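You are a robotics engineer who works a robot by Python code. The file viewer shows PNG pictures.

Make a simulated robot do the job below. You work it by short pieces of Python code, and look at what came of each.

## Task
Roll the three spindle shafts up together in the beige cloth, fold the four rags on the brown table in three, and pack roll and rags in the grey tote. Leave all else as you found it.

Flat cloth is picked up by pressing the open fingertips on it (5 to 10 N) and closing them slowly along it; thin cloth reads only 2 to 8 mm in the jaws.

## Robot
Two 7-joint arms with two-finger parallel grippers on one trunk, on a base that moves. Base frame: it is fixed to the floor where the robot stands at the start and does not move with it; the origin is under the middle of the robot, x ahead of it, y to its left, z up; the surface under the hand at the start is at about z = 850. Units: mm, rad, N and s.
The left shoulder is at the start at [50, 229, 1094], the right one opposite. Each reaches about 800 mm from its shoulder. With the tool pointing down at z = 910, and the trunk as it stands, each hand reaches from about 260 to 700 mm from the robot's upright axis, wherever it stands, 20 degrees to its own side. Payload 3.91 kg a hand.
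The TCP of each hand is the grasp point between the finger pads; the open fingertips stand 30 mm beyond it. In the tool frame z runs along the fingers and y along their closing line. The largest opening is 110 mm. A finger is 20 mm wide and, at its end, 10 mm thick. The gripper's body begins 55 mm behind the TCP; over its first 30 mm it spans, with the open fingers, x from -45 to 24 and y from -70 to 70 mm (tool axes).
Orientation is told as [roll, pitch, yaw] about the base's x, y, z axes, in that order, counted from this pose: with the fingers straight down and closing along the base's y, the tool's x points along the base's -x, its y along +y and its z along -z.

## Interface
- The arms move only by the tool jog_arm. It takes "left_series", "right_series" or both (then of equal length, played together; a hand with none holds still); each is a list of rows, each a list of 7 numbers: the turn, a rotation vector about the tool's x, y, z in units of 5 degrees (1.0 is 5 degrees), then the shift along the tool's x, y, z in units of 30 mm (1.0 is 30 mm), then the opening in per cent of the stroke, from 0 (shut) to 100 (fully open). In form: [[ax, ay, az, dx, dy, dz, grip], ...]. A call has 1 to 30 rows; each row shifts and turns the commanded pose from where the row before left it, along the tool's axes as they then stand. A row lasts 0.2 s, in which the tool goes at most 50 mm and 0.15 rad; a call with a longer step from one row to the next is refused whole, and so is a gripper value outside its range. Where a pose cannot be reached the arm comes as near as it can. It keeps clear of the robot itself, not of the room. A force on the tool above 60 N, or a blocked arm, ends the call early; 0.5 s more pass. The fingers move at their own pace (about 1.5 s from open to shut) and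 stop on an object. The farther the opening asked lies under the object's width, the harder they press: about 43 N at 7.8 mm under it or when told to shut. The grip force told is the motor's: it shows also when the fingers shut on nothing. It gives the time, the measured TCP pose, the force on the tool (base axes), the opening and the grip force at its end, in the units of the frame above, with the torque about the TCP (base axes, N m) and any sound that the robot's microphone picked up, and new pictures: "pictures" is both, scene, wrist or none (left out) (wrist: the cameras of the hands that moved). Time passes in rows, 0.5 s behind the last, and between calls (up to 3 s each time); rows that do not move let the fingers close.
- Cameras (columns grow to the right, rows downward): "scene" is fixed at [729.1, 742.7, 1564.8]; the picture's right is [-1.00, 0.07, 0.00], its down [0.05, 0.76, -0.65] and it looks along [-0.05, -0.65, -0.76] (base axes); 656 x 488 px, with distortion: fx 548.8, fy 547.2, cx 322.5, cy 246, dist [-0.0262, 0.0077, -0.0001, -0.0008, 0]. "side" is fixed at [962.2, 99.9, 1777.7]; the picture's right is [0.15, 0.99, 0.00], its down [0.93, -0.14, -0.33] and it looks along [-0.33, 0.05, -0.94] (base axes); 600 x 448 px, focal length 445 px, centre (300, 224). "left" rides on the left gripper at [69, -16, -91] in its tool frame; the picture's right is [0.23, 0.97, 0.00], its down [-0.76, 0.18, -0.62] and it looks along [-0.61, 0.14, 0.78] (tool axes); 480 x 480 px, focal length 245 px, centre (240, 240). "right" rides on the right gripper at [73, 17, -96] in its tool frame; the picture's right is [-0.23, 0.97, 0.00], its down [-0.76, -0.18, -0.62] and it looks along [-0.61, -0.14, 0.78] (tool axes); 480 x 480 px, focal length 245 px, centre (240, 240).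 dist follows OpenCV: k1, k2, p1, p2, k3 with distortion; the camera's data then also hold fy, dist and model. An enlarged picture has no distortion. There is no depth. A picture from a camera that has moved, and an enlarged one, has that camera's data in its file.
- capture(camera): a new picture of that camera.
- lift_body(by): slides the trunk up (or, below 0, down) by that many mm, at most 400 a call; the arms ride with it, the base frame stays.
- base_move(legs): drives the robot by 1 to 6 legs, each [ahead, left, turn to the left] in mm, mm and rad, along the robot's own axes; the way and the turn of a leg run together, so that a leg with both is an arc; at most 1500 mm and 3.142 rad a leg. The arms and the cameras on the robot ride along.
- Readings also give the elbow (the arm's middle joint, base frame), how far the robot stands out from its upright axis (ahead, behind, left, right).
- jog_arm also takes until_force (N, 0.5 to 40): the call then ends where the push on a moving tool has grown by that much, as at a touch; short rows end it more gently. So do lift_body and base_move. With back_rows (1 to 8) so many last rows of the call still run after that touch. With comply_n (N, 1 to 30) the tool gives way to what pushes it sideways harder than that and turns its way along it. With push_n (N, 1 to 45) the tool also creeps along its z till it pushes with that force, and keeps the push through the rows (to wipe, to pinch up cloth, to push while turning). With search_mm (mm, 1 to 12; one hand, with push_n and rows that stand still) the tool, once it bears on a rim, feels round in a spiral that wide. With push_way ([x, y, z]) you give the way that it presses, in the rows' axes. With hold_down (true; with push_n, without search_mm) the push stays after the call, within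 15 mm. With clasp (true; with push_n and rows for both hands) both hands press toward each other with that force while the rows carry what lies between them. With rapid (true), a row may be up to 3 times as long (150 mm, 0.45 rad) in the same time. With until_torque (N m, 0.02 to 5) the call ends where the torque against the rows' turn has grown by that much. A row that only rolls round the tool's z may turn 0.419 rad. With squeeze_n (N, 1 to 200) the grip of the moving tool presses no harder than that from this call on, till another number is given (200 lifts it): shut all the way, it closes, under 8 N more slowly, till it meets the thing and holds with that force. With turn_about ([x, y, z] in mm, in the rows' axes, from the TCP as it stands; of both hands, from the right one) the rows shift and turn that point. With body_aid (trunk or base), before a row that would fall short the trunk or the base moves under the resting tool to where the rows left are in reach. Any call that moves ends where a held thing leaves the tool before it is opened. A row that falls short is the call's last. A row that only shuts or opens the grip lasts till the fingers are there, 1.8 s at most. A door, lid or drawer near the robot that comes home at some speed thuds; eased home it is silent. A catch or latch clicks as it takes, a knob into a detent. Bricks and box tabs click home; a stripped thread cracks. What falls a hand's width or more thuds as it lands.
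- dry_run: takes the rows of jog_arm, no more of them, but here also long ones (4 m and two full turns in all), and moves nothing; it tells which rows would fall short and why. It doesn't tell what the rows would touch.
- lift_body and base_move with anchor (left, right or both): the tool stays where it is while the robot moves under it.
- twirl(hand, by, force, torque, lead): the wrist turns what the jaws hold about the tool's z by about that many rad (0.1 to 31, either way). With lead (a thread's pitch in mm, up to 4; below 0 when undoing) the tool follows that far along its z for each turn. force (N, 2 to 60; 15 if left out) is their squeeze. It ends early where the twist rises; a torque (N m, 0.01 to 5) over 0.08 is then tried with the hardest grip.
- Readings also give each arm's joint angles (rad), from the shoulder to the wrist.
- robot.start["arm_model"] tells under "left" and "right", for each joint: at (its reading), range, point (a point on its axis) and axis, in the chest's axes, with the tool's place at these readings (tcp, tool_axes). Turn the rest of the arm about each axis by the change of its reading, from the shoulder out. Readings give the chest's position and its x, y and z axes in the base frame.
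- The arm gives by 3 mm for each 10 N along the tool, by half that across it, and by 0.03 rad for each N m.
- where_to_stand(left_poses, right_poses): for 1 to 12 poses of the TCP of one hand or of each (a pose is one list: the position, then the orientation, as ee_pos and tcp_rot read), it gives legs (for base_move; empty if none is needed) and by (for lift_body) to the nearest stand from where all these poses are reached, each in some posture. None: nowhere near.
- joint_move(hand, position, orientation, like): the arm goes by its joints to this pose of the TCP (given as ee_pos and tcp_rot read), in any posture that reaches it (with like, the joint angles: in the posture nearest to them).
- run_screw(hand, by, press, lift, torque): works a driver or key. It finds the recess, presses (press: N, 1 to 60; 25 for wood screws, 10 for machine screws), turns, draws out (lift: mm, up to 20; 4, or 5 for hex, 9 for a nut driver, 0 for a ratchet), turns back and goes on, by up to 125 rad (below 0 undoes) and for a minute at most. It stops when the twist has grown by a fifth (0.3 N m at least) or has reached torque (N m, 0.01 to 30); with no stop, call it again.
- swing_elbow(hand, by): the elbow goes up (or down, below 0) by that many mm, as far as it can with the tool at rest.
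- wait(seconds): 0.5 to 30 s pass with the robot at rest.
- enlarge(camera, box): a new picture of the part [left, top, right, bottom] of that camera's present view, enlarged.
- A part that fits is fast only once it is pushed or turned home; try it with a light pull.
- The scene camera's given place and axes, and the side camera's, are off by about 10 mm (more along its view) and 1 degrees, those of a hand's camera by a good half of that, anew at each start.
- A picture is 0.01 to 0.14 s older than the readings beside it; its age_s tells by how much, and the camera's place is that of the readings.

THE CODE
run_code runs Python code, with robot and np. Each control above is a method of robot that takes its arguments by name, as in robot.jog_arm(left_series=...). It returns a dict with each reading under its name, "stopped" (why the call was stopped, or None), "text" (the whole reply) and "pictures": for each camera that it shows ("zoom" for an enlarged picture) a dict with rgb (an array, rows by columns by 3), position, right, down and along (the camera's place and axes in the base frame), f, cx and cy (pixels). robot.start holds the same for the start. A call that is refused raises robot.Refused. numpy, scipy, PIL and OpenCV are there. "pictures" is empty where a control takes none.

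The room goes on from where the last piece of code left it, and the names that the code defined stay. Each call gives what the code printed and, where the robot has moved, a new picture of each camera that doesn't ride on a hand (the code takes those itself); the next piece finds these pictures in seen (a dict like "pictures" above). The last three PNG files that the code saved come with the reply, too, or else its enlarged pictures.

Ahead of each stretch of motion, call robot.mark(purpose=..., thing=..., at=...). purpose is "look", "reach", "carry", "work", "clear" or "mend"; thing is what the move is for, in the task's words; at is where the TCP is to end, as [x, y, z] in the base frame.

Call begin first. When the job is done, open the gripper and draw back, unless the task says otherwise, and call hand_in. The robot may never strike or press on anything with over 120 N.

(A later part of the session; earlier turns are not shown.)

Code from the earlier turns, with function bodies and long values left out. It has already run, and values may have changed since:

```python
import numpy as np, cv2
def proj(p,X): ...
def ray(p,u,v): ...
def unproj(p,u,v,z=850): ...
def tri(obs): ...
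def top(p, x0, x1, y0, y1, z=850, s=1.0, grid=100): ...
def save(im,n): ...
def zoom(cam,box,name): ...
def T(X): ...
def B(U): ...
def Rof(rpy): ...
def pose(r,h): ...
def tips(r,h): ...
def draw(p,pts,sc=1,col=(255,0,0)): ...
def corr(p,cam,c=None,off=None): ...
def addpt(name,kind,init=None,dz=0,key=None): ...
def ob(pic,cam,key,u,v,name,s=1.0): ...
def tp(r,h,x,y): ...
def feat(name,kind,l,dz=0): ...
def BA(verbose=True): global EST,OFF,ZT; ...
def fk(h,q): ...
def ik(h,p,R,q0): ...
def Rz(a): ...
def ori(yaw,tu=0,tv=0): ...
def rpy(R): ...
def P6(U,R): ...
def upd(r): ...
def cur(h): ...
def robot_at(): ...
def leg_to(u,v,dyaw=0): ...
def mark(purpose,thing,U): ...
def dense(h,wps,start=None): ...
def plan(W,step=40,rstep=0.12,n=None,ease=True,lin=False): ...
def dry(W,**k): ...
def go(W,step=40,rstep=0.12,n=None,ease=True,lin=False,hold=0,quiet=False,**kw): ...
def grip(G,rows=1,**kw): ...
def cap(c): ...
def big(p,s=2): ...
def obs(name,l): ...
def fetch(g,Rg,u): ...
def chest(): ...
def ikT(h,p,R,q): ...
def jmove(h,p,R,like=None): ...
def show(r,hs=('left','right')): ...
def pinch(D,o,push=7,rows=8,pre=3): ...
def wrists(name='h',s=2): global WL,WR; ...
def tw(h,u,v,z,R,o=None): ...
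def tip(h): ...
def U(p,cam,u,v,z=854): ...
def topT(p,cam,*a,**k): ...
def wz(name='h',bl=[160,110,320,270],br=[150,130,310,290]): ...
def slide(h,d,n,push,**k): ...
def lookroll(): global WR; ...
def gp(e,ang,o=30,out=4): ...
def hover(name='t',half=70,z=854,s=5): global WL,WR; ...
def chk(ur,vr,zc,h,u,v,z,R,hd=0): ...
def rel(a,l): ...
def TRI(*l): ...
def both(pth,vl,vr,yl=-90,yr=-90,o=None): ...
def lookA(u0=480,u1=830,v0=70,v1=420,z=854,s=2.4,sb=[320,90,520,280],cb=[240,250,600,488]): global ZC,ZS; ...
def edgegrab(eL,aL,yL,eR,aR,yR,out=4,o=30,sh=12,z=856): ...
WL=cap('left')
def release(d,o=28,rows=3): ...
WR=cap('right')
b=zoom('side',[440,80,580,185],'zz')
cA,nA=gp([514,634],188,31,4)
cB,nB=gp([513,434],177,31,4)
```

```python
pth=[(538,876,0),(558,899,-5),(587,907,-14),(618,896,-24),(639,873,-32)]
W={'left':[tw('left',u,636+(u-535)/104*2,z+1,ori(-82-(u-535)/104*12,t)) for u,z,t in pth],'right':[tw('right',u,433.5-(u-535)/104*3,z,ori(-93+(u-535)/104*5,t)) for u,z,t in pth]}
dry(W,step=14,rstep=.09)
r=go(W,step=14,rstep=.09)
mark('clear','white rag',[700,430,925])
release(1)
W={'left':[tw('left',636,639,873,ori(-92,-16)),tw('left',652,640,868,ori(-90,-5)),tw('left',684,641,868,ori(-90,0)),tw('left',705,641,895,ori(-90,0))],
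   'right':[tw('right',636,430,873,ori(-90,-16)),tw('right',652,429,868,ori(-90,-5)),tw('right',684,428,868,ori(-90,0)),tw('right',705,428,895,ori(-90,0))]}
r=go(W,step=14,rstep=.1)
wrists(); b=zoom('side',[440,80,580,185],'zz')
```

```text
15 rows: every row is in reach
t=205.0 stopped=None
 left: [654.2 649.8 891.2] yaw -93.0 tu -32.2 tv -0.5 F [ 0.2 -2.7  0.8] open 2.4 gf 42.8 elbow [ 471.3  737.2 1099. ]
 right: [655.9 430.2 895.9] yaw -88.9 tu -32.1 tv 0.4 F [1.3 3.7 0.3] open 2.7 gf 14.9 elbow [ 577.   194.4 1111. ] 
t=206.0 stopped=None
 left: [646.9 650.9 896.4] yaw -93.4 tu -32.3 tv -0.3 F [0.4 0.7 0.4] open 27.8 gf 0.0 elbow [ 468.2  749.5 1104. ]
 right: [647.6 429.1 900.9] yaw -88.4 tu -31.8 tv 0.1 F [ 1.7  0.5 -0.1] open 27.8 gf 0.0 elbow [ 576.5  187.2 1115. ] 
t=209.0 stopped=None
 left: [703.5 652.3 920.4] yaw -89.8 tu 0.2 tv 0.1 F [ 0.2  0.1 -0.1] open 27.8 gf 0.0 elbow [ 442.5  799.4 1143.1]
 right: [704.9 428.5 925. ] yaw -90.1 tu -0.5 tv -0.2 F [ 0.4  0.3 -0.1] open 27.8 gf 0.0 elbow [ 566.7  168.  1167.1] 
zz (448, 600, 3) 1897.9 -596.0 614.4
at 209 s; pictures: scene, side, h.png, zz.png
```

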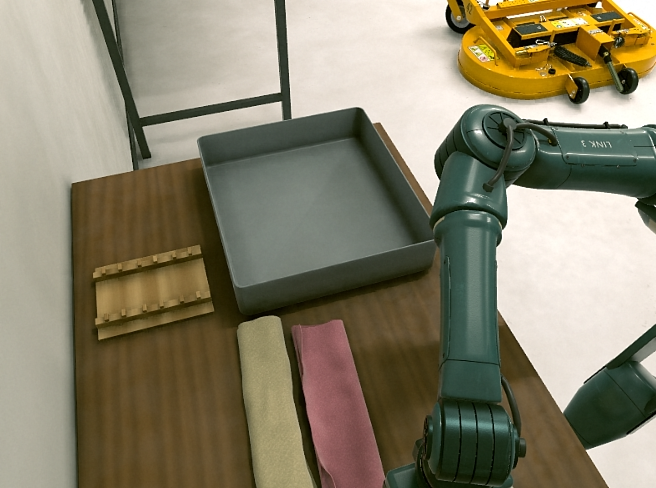

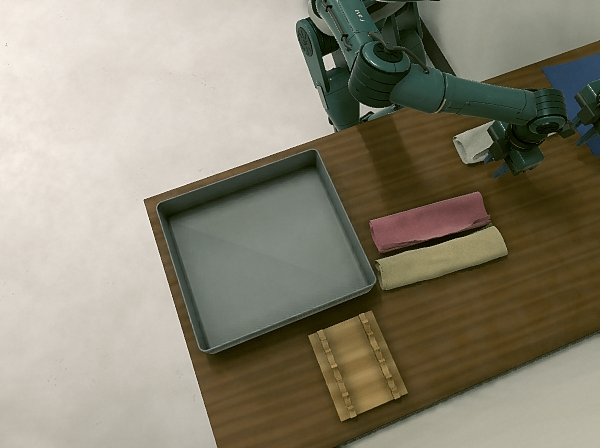

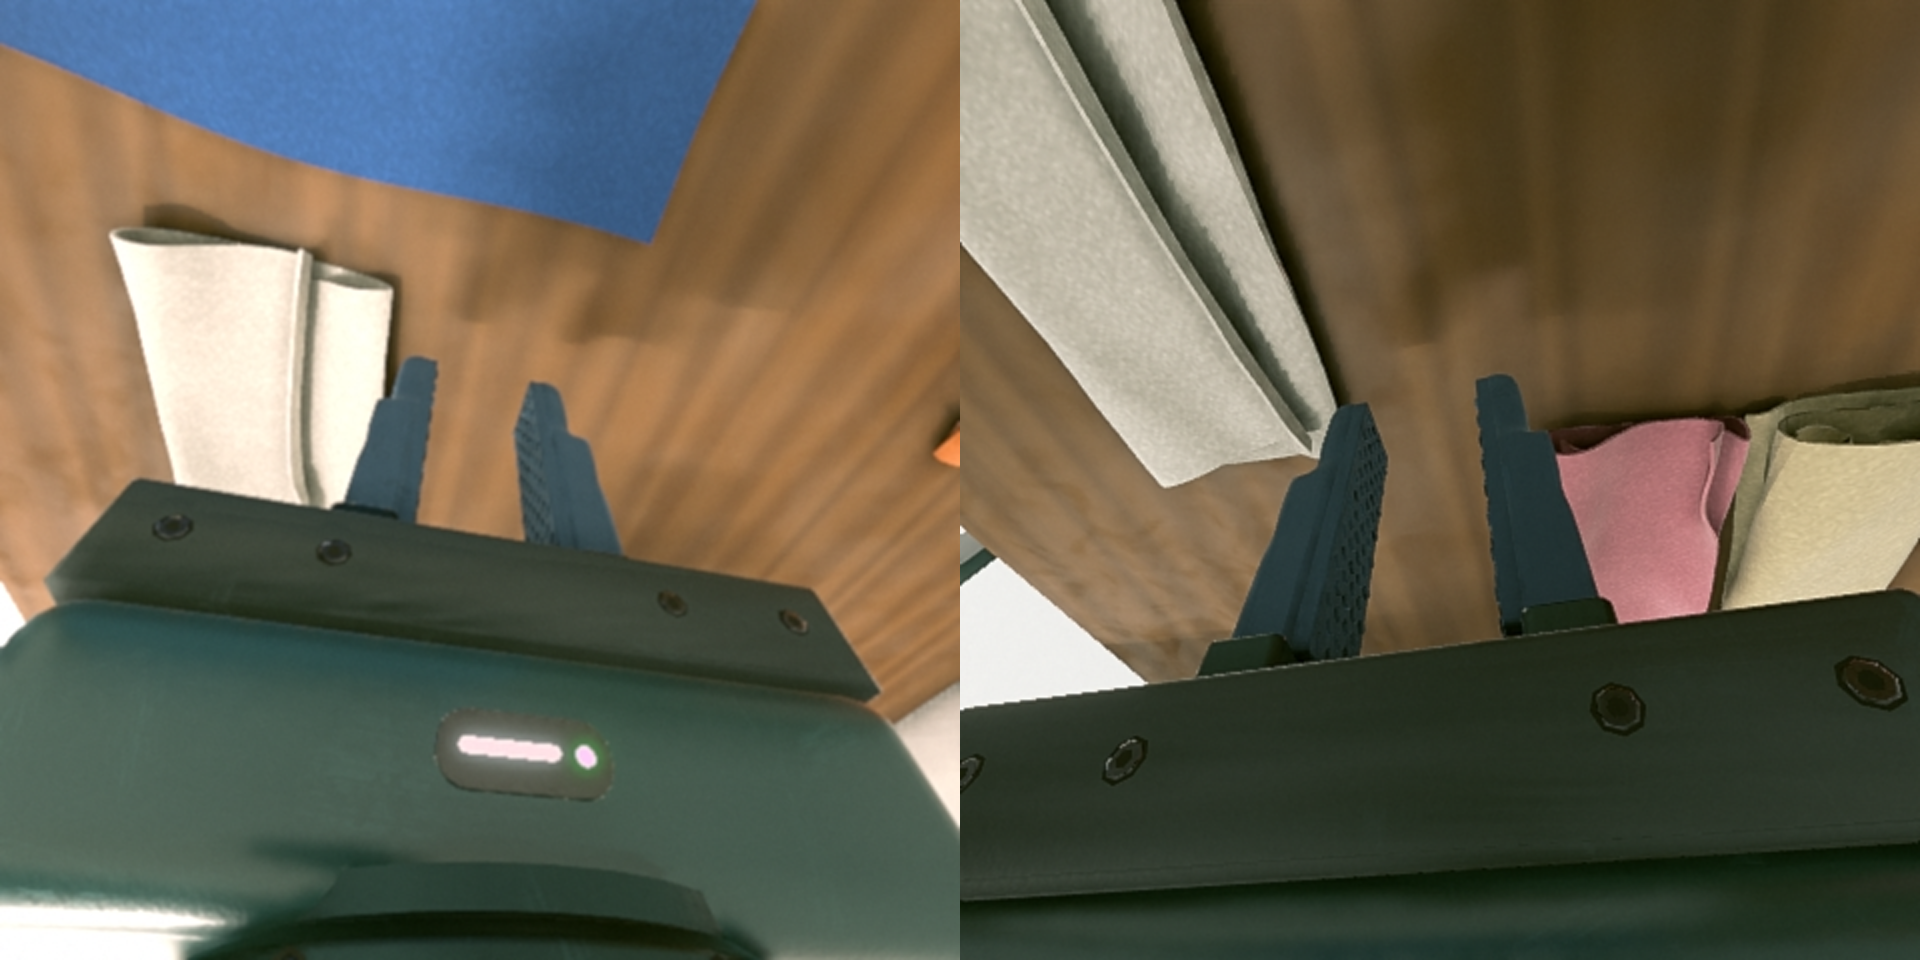

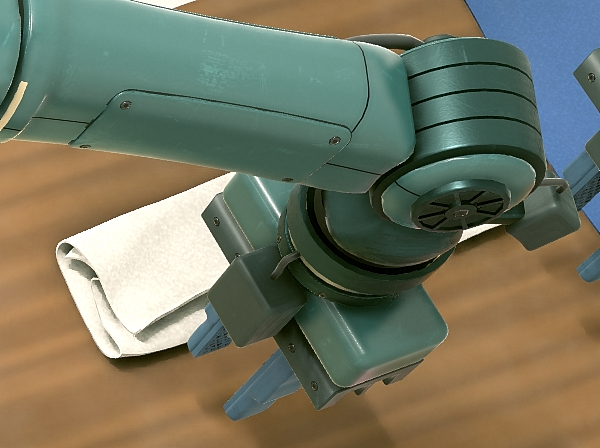

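```python
c1=robot.enlarge(camera='left',box=[40,90,220,270])['pictures']['zoom']; c2=robot.enlarge(camera='right',box=[30,100,210,280])['pictures']['zoom']
save(np.hstack([big(c1),big(c2)]),'h')
save(np.hstack([topT(WL,'left',560,700,520,690,z=862,s=4,grid=20),topT(WR,'right',560,700,380,560,z=862,s=4,grid=20)]),'t')
c=zoom('side',[445,120,505,170],'zz')
```

```text
zz (448, 600, 3) 3985.6 -1268.0 931.8
at 209 s; pictures: h.png, t.png, zz.png
```

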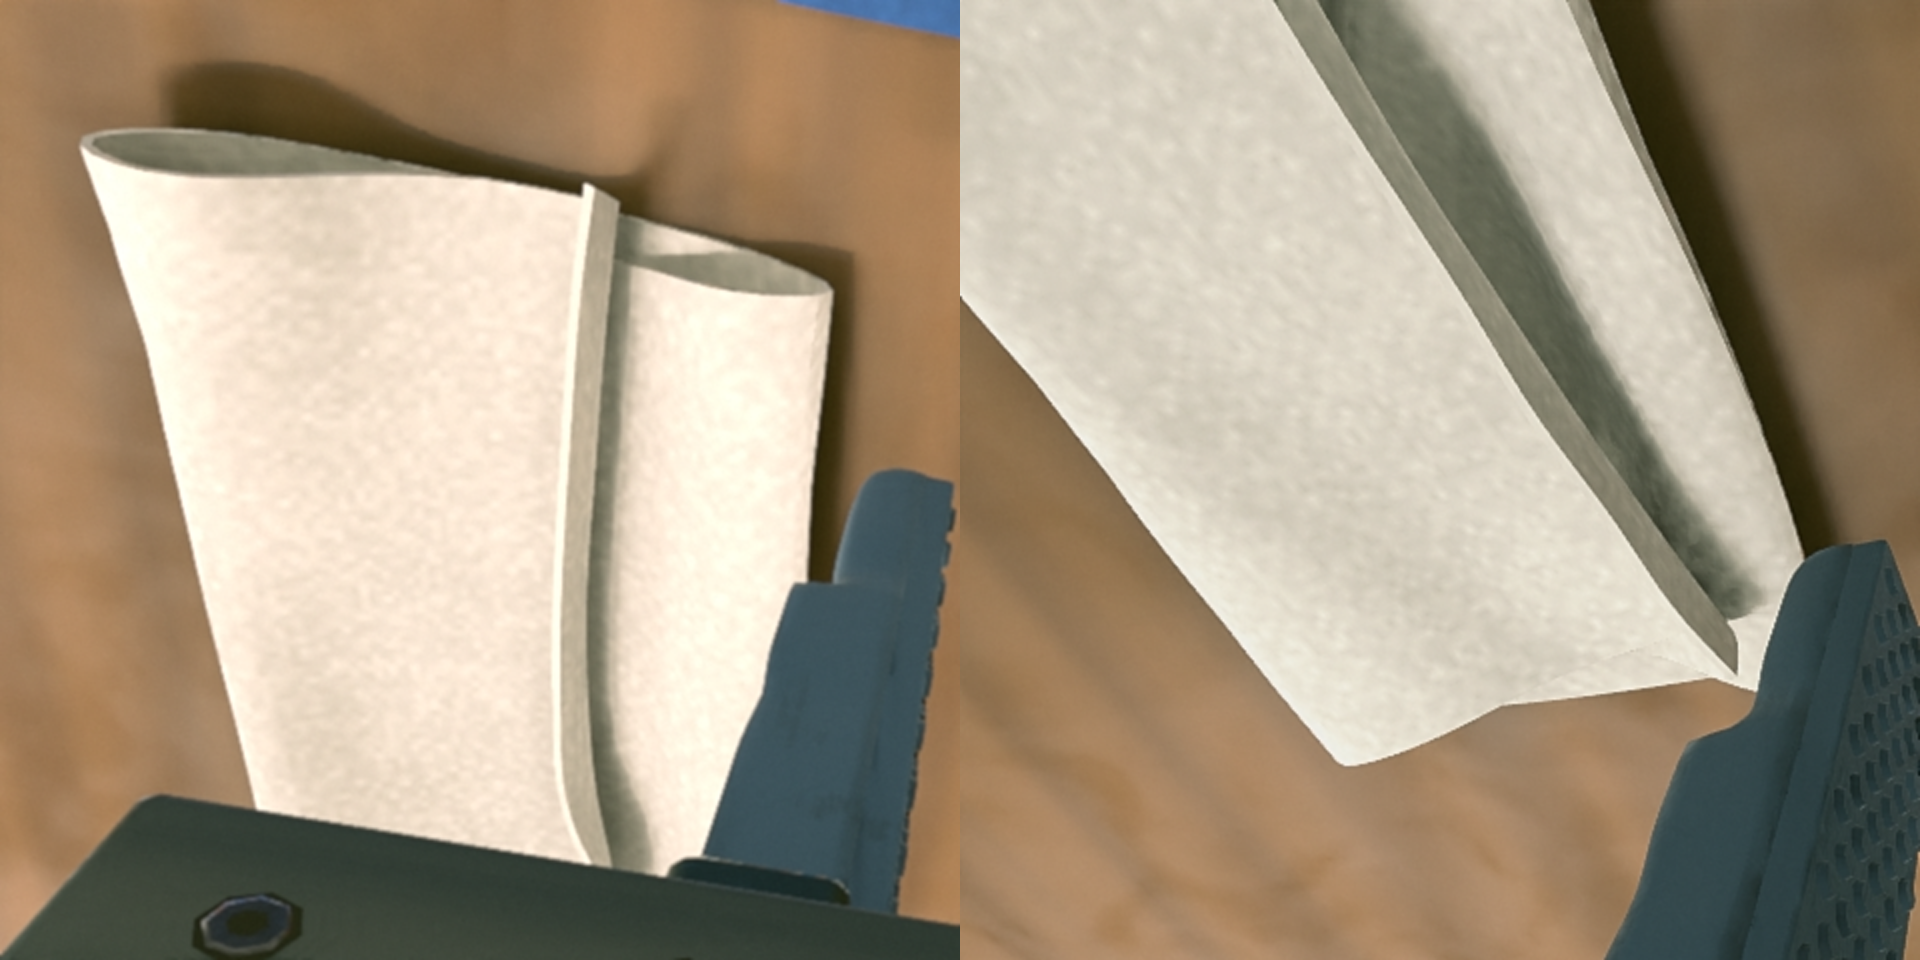

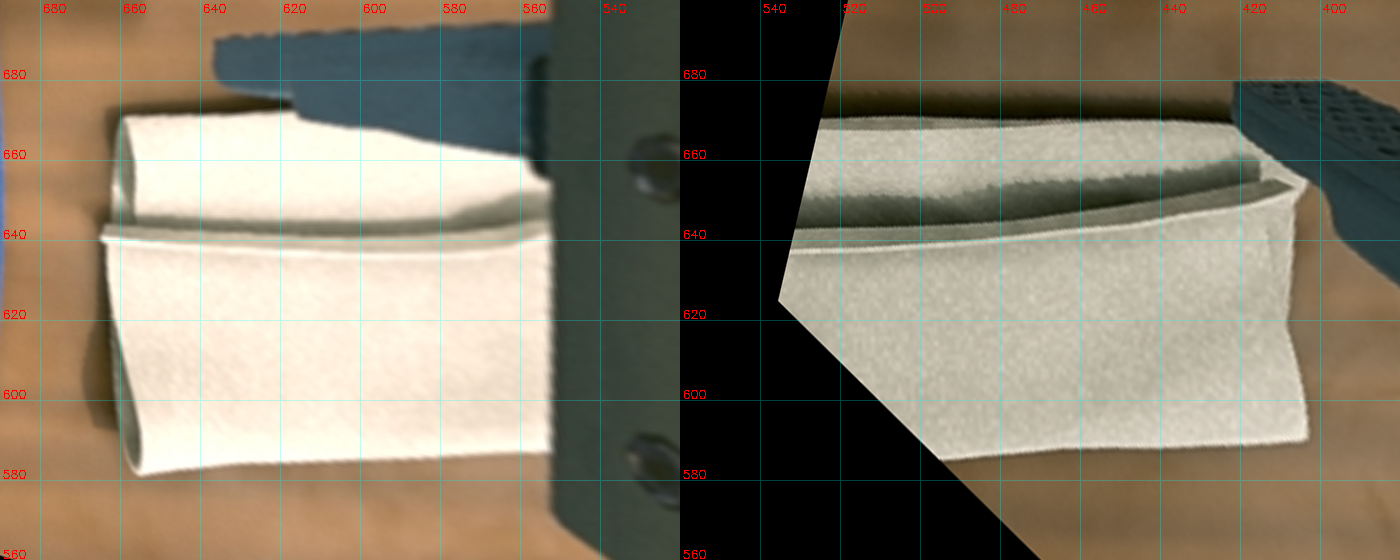

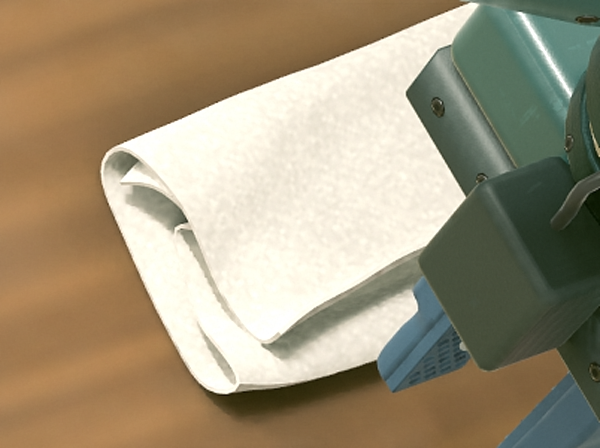

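```python
for stand in [(245,400,35),(235,380,30),(230,370,38)]:
    print(stand)
    ur,vr,hd=stand
    print('  L',chk(ur,vr,1097,'left',516,712,855,ori(0),hd)); print('  R',chk(ur,vr,1097,'right',731,702,855,ori(0),hd))
    A=Rz(np.radians(hd))[:2,:2]
    pl=np.array([ur,vr])+A@[430,105]; pr=np.array([ur,vr])+A@[430,-105]
    print('  Lup',pl,chk(ur,vr,1097,'left',*pl,1130,ori(hd-90),hd)); print('  Rup',pr,chk(ur,vr,1097,'right',*pr,1130,ori(hd-90),hd))
```

```text
(245, 400, 35)
  L (np.float64(0.0), [1.8, 0.58, -1.93, 1.94, 1.67, -1.29, 0.7], array([ 282. ,  894.3, 1151.9]))
  R (np.float64(0.0), [1.67, 0.1, -1.86, 0.97, -1.33, 1.4, -1.69], array([ 676.8,  410. , 1122.1]))
  Lup [537.  732.6] (np.float64(0.0), [2.22, 0.49, -1.68, 1.51, 2.13, -1.8, -0.52], array([ 267. ,  851.9, 1265.5]))
  Rup [657.5 560.6] (np.float64(0.0), [2.23, 0.47, -1.68, 1.5, -0.99, 1.8, -0.5], array([ 672.7,  270.8, 1271.4]))
(235, 380, 30)
  L (np.float64(0.0), [1.81, 0.72, -1.94, 1.96, 1.65, -1.31, 0.67], array([ 276.2,  888.7, 1146.8]))
  R (np.float64(0.0), [1.61, -0.21, -1.86, 0.51, -1.29, 1.46, -1.92], array([ 611. ,  427.7, 1102.9]))
  Lup [554.9 685.9] (np.float64(0.0), [2.22, 0.49, -1.68, 1.51, 2.13, -1.8, -0.52], array([ 295.5,  828.7, 1265.5]))
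  Rup [659.9 504.1] (np.float64(0.0), [2.23, 0.47, -1.68, 1.5, -0.99, 1.8, -0.5], array([ 649.8,  214. , 1271.4]))
(230, 370, 38)
  L (np.float64(0.0), [1.8, 0.52, -1.94, 1.79, 1.71, -1.28, 0.55], array([ 259.2,  857.5, 1152.8]))
  R (np.float64(0.0), [1.65, 0.05, -1.86, 0.78, -1.31, 1.42, -1.77], array([ 652.2,  414.5, 1114.4]))
  Lup [504.2 717.5] (np.float64(0.0), [2.22, 0.49, -1.68, 1.5, 2.13, -1.8, -0.52], array([ 228.8,  822.2, 1265.5]))
  Rup [633.5 552. ] (np.float64(0.0), [2.23, 0.47, -1.68, 1.5, -0.99, 1.8, -0.5], array([ 663.9,  263.3, 1271.4]))
at 209 s; pictures: none, as the robot has not moved
```

```python
mark('reach','blue rag',[729,701,884])
r=upd(robot.base_move(legs=[leg_to(238,385,37)])); show(r); print(robot_at())
OL3=cap('left'); OR3=cap('right'); save(np.hstack([big(OL3),big(OR3)]),'h0')
W={'left':[tw('left',570,750,905,ori(-30),31),tw('left',520,712,895,ori(0),31)],'right':[tw('right',735,660,905,ori(-30),31),tw('right',729,701,895,ori(0),31)]}
dry(W,step=28,rstep=.13)
r=go(W,step=28,rstep=.13)
hover('t'); OR4=WR; save(np.hstack([big(WL),big(WR)]),'h')
```

```text
t=211.0 stopped=None
 left: [625.5 817.  920.6] yaw -65.0 tu 0.2 tv 0.2 F [0.4 0.  0. ] open 27.8 gf 0.0 elbow [ 326.3  842.  1143. ]
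 right: [720.7 614.5 924.7] yaw -65.3 tu -0.4 tv -0.4 F [0.3 1.  0. ] open 27.8 gf 0.0 elbow [ 705.   320.7 1167. ] 
(array([237.4, 384.6]), np.float64(36.86191973540779))
12 rows: every row is in reach
t=213.8 stopped=None
 left: [518.1 722.9 919.8] yaw 0.0 tu -0.0 tv 0.2 F [ 0.3 -0.1  0.1] open 30.8 gf 0.1 elbow [ 266.1  870.3 1178.8]
 right: [729.7 701.1 924.9] yaw 0.1 tu 0.0 tv -0.1 F [0.6 0.2 0.2] open 30.8 gf 0.0 elbow [ 668.6  408.2 1136. ] 
left tip [519.1 712.  894.8]
right tip [729.7 701.  894.9]
at 214 s; pictures: scene, side, h0.png, t.png, h.png
```

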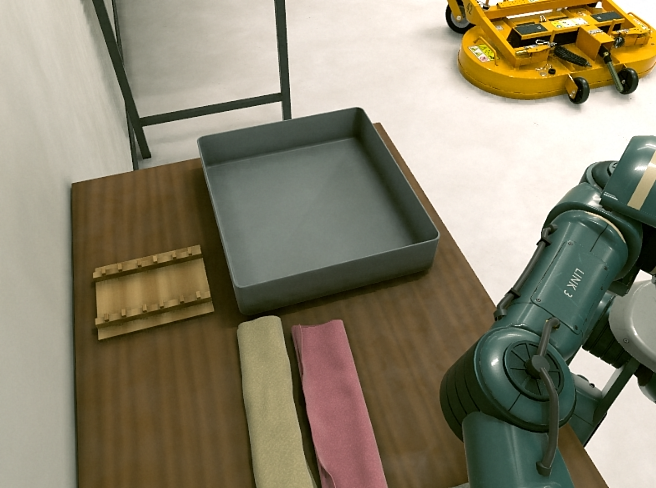

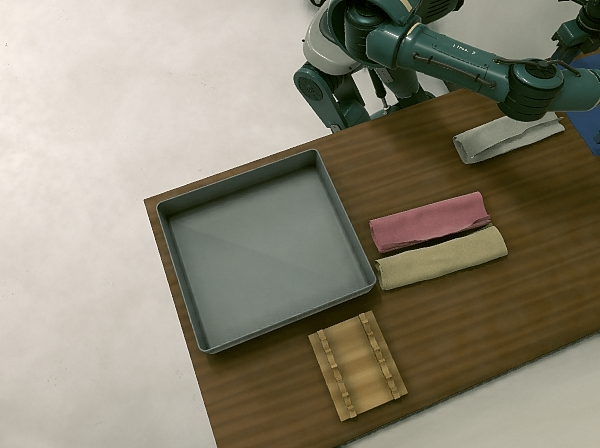

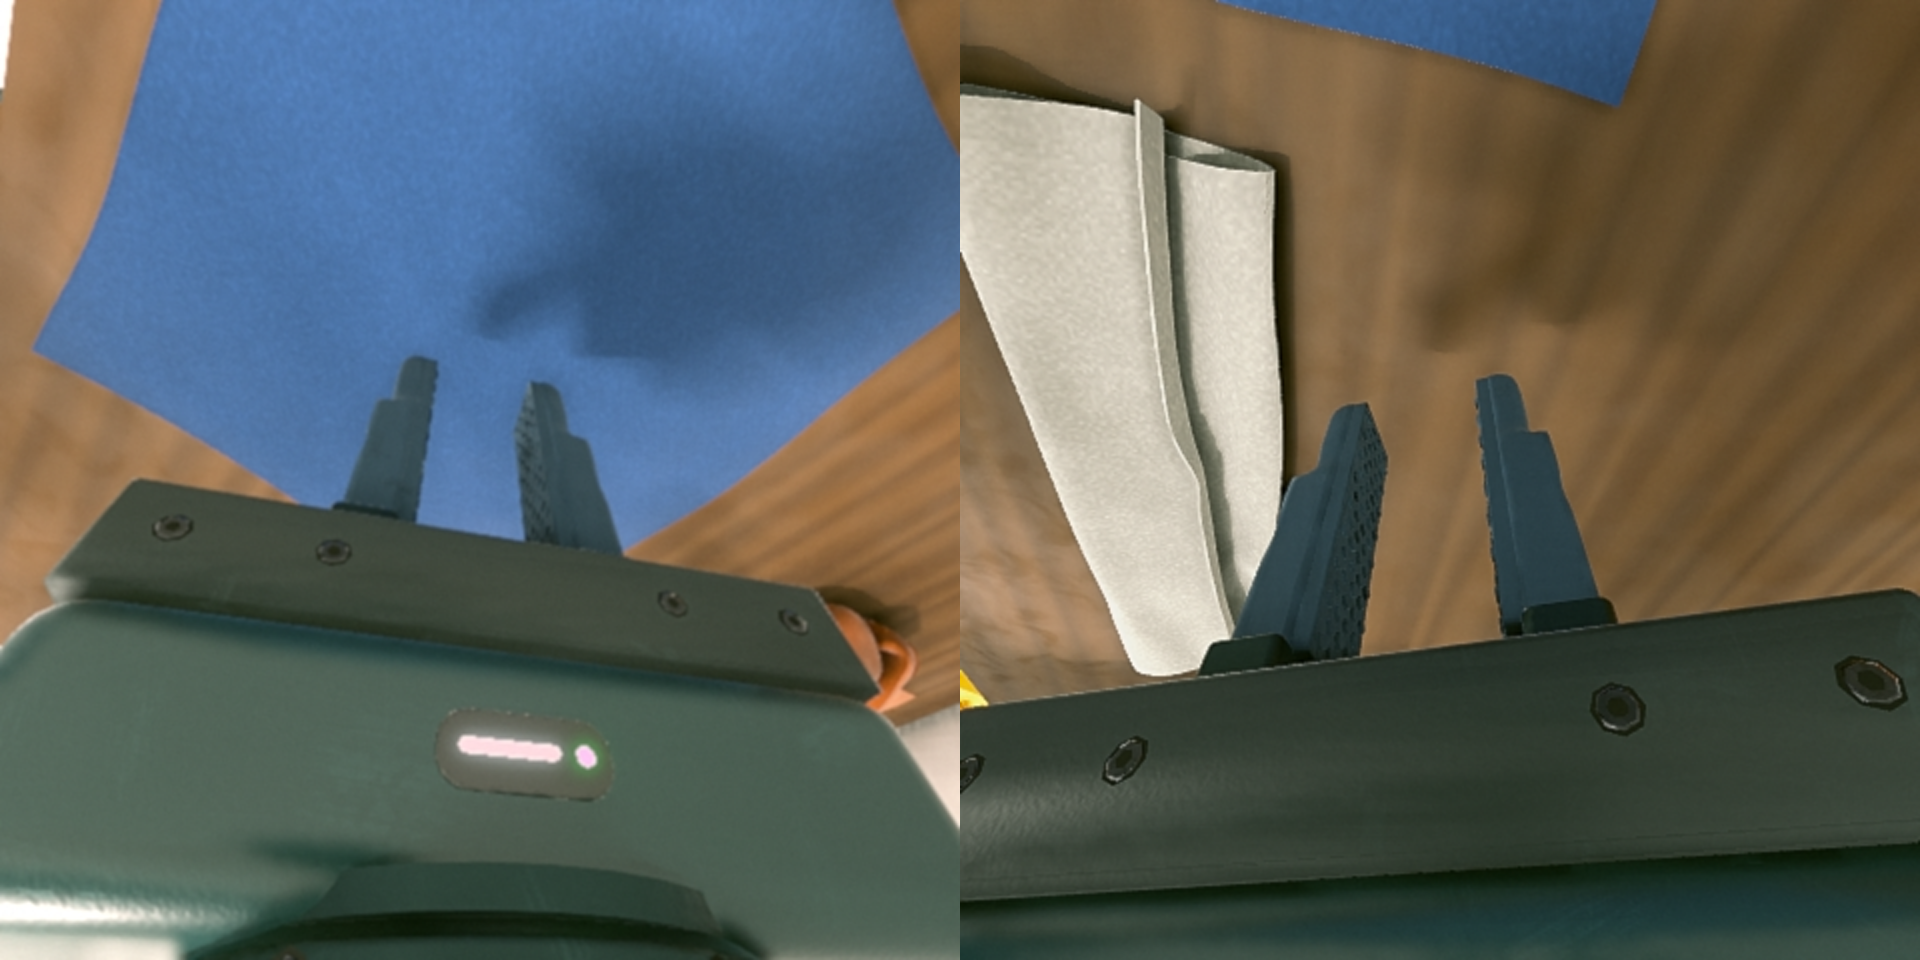

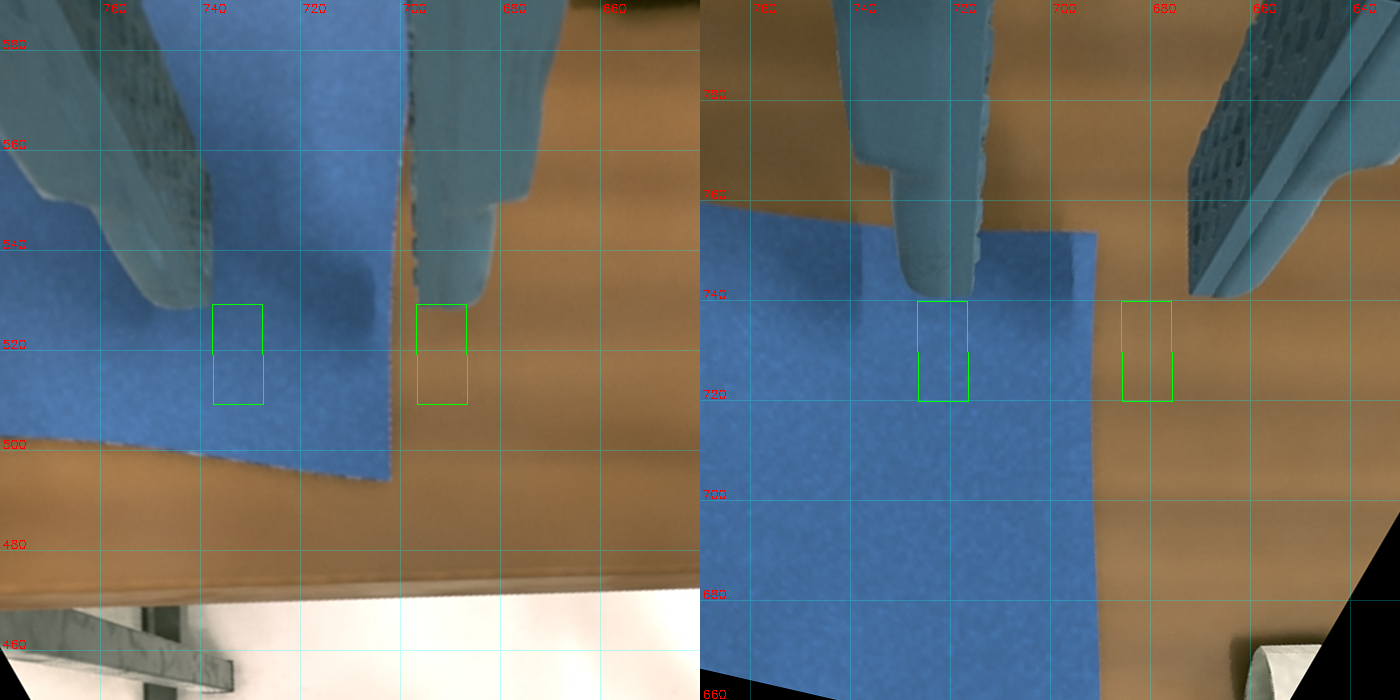

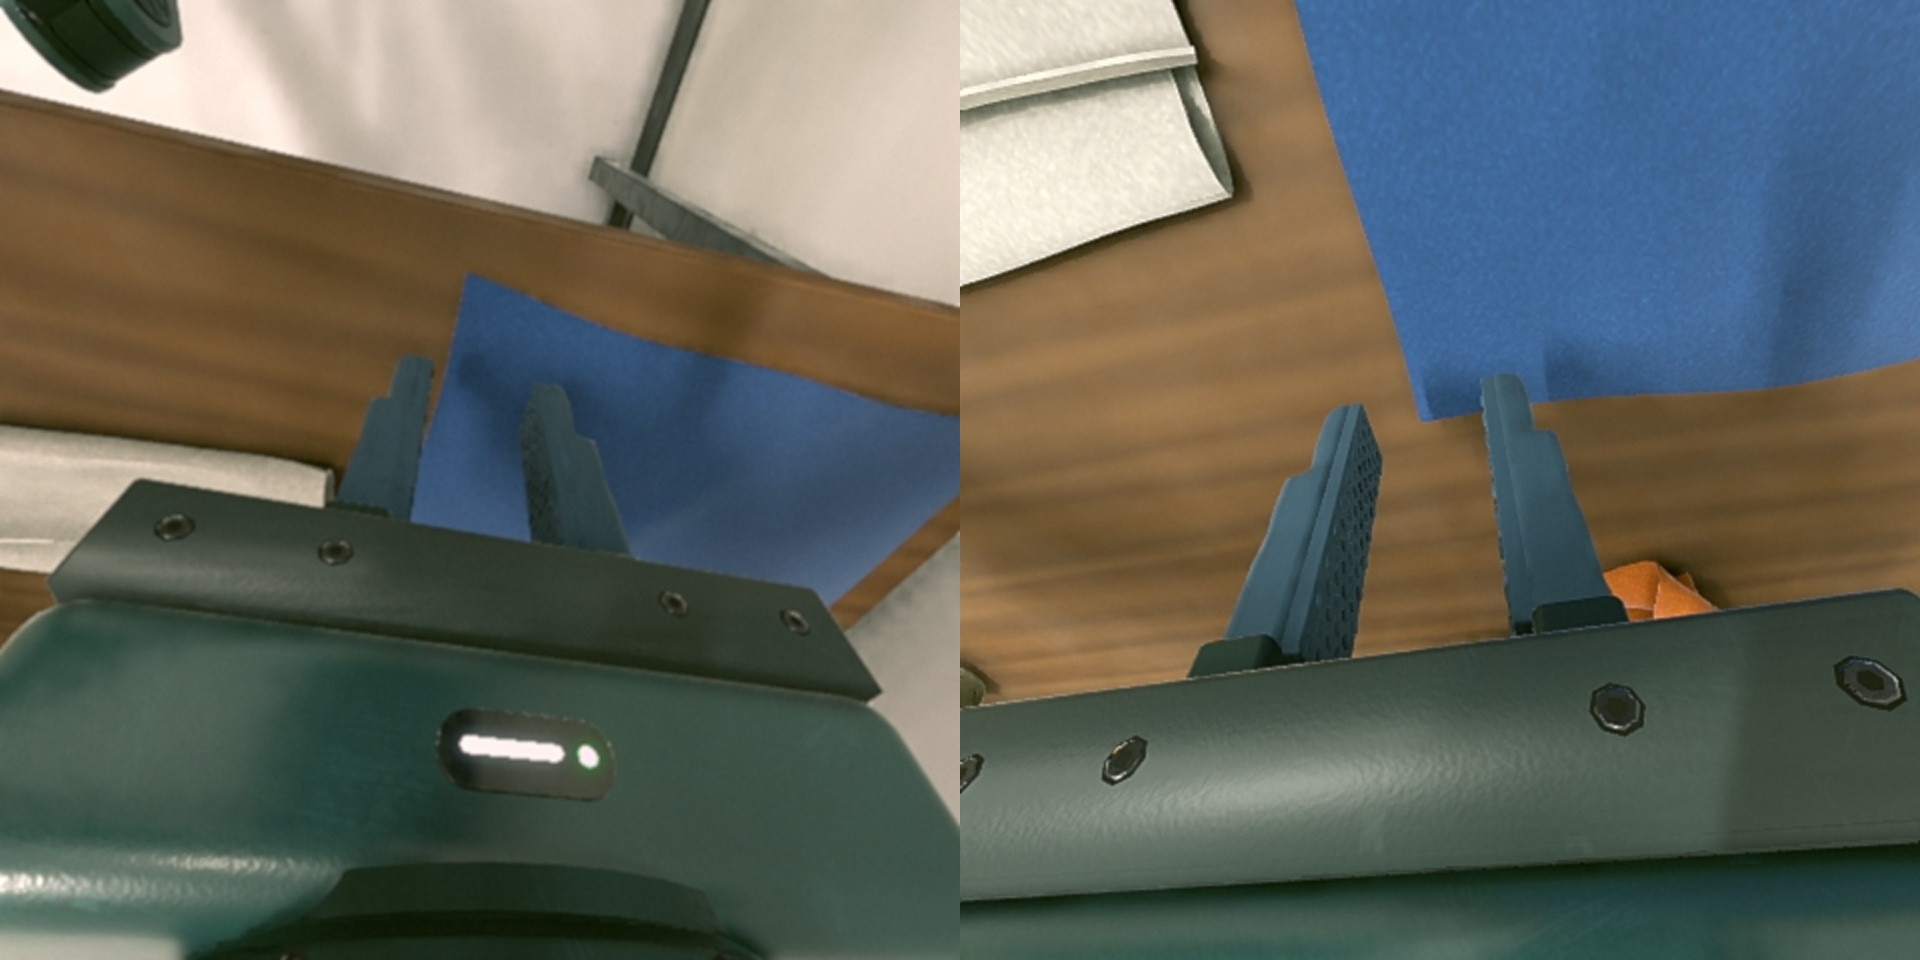

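```python
mark('work','blue rag',[728,714,884])
edgegrab([522,702],-90,0,[728,691.8],-90,0,o=31,sh=11)
print(tip('left'),tip('right'))
wz(bl=[170,100,310,240])
```

```text
t=217.4 stopped=None
 left: [521.7 733.9 881.4] yaw -0.2 tu 0.0 tv 0.0 F [ 0.3 -1.7  6.3] open 2.7 gf 12.5 elbow [ 270.1  873.5 1156.1]
 right: [727.3 714.1 883.5] yaw -0.2 tu 0.3 tv 0.4 F [ 0.3 -1.4  7.1] open 2.7 gf 5.2 elbow [ 660.3  423.5 1111.1] 
[522.7 722.9 856.4] [727.4 714.4 853.5]
at 217 s; pictures: scene, side, h.png
```

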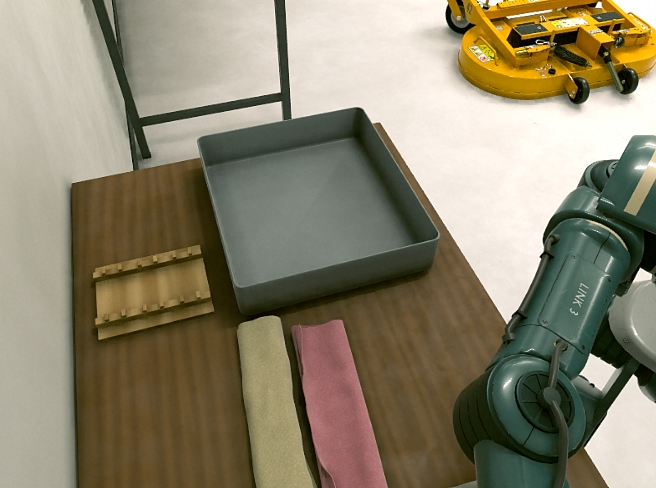

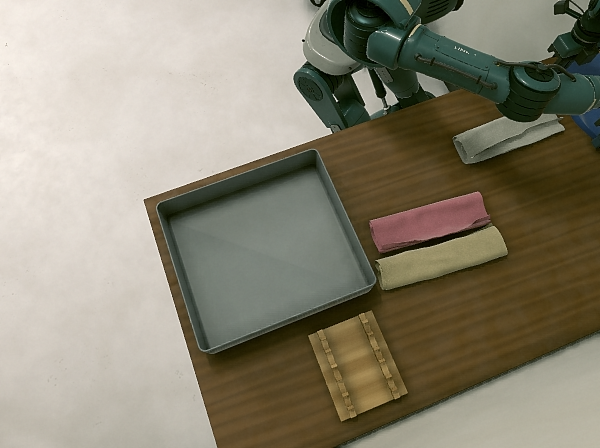

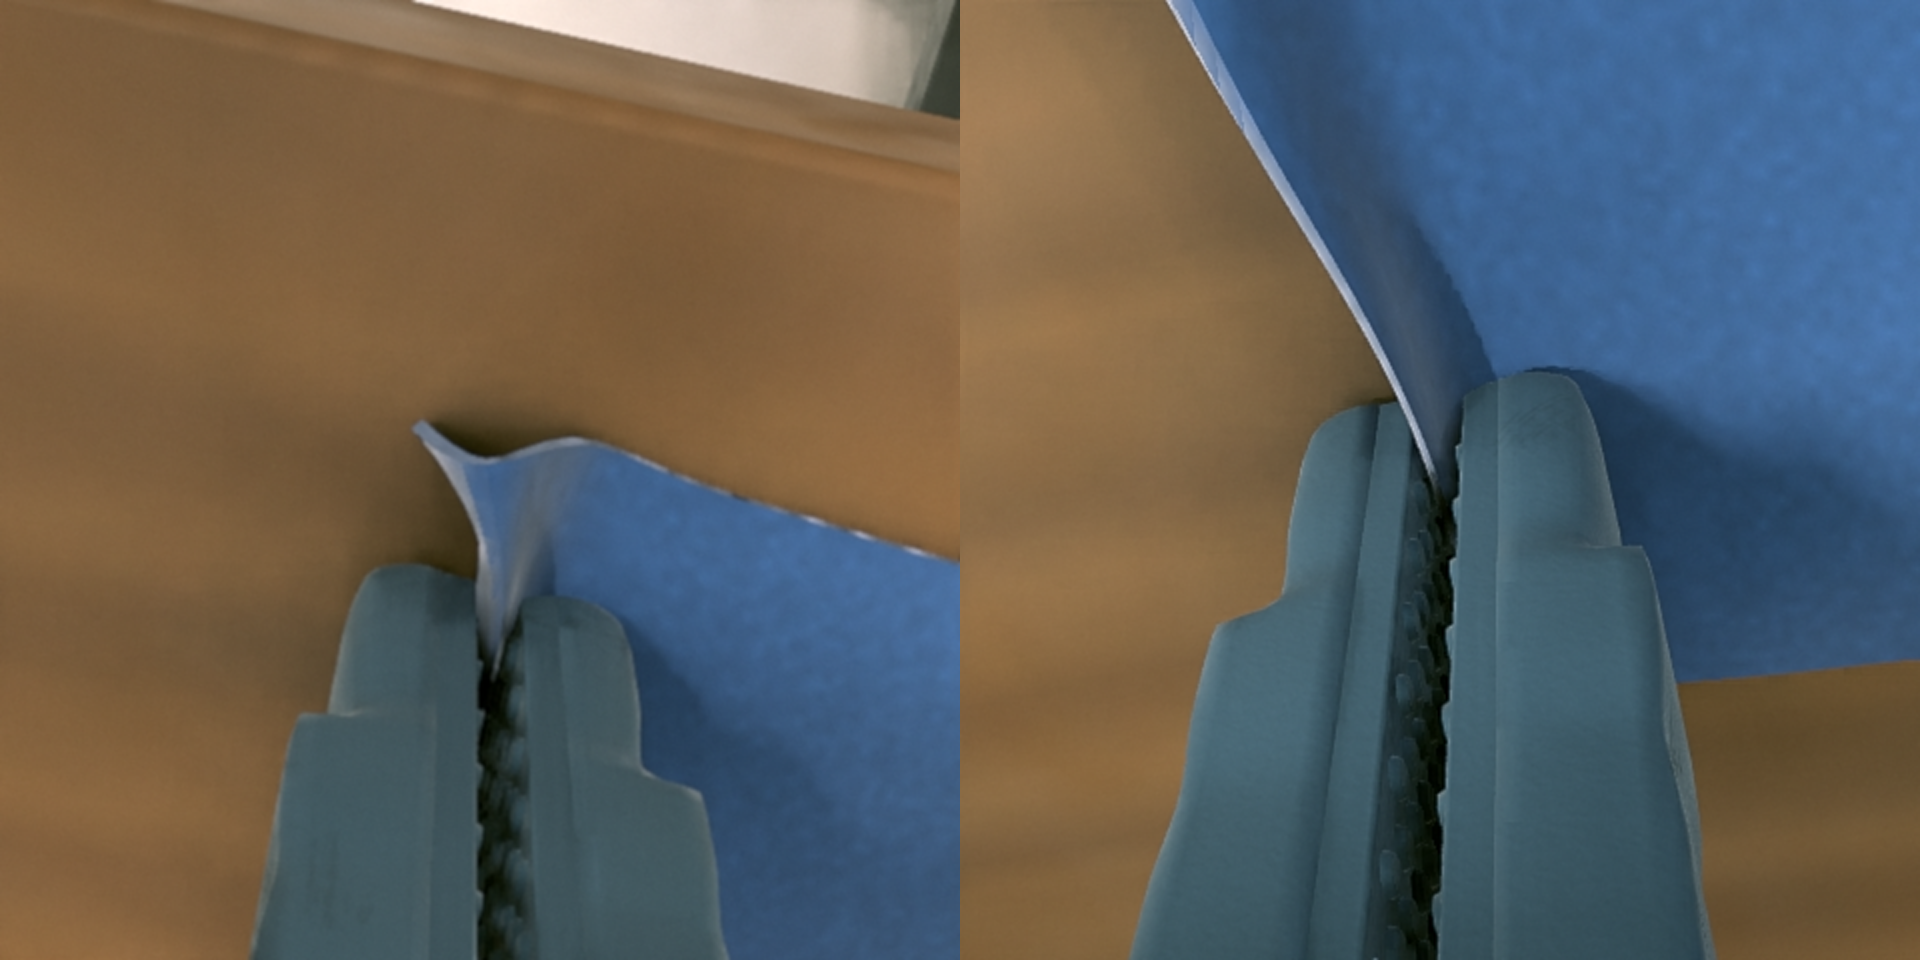

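```python
def pair(L):
    """L: list of (centre u, v, z, heading deg of the pair's forward axis, spread[, tilt])"""
    W={'left':[],'right':[]}
    for w in L:
        u,v,z,hd,s=w[:5]; t=w[5] if len(w)>5 else 0
        n=np.array([-np.sin(np.radians(hd)),np.cos(np.radians(hd))]); R=Rz(np.radians(hd))@ori(-90,t)
        W['left'].append(tw('left',*(np.array([u,v])+n*s/2),z,R)); W['right'].append(tw('right',*(np.array([u,v])-n*s/2),z,R))
    return W
c=rel(325,0)
W=pair([(625,730,905,87.6,204),(622,765,1000,86,202),(612,770,1100,80,200),(580,710,1150,60,198),(*c,1150,36.9,198)])
dry(W,step=28)
mark('carry','blue rag',W['right'][-1][0])
r=go(W,step=28,hold=2)
wrists()
```

```text
24 rows: right hand would fall short: row 6, 7, 8, 9, 10 (row 6: joint 4 at its end (1 is at the shoulder); short by 9.0 mm and 0.0 rad; another posture of the arm reaches the last pose; with body_aid the robot looks for a place from which the rows are in reach)
t=219.3 stopped=None
 left: [521.4 777.9 996.9] yaw -3.6 tu -0.1 tv 0.0 F [ 0.6  0.1 -0.3] open 2.7 gf 12.3 elbow [ 237.7  875.2 1200. ]
 right: [723.9 750.7 993.7] yaw -3.1 tu -0.2 tv -0.3 F [0.9 0.5 0. ] open 2.7 gf 5.6 elbow [ 561.4  502.9 1137.1] ['right hand out of reach, approached as far as the arm can: row 6 (row 6: joint 4 at its end (1 is at the shoulder); short by 9.0 mm and 0.0 rad)']
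at 219 s; pictures: scene, side, h.png
```

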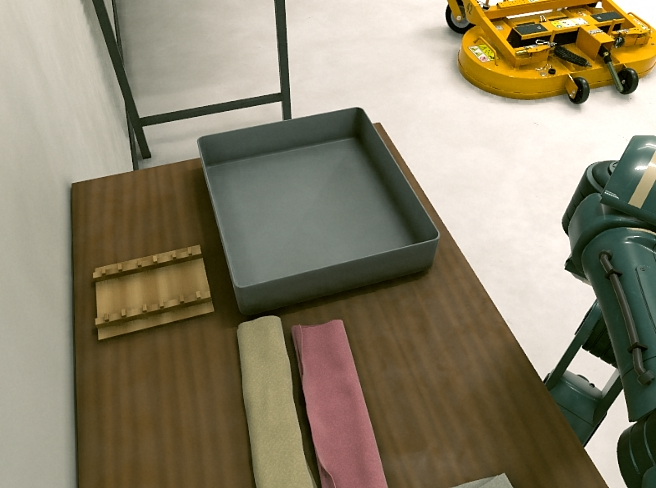

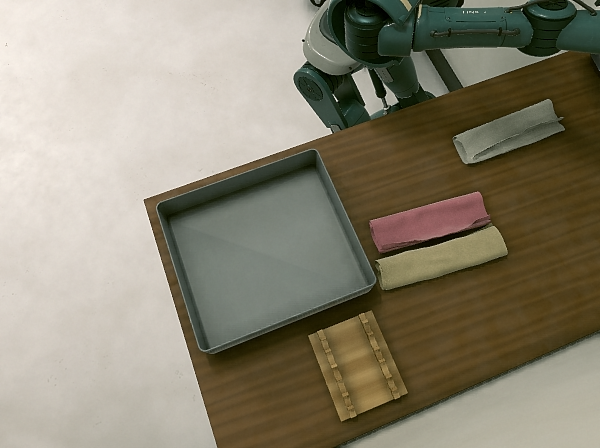

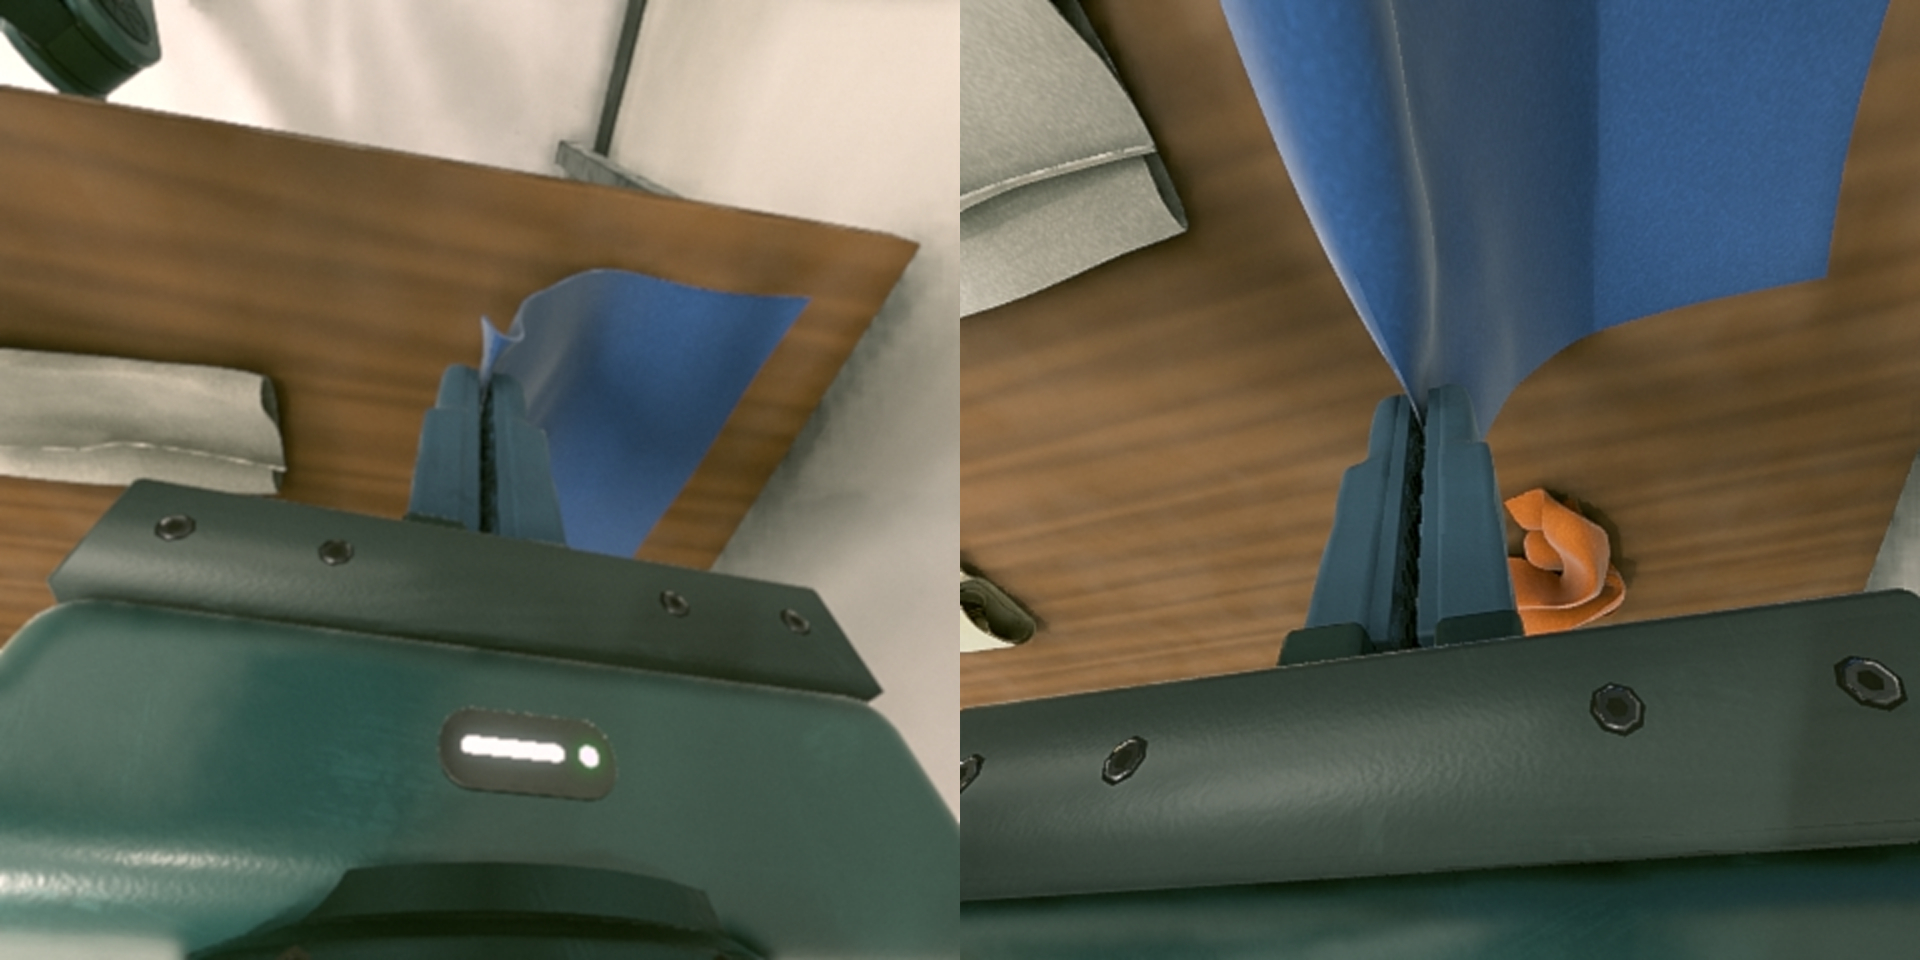

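```python
def dry(W,**k):
    o=plan(W,**k); r=robot.dry_run(**{a:b[:30] for a,b in o.items()}); print(len(next(iter(o.values()))),'rows:',r['text']); return 'every row is in reach' in r['text']
def safe(W,hold=0,**k):
    assert dry(W,**k),'not in reach'
    return go(W,hold=hold,**k)
W=pair([(610,738,1040,79,202),(590,715,1120,68,200),(555,660,1150,53,198),(*c,1150,36.9,198)])
r=safe(W,step=28,hold=2)
wrists()
```

```text
18 rows: every row is in reach
t=223.5 stopped=None
 left: [ 436.7  669.9 1175.4] yaw -52.9 tu 0.2 tv -0.5 F [ 0.5 -0.1  0. ] open 2.7 gf 12.8 elbow [ 204.1  841.7 1277.9]
 right: [ 556.5  500.2 1179.2] yaw -53.5 tu 0.0 tv 0.2 F [ 0.5  0.9 -0.3] open 2.7 gf 5.5 elbow [ 650.2  222.4 1300. ]
at 224 s; pictures: scene, side, h.png
```

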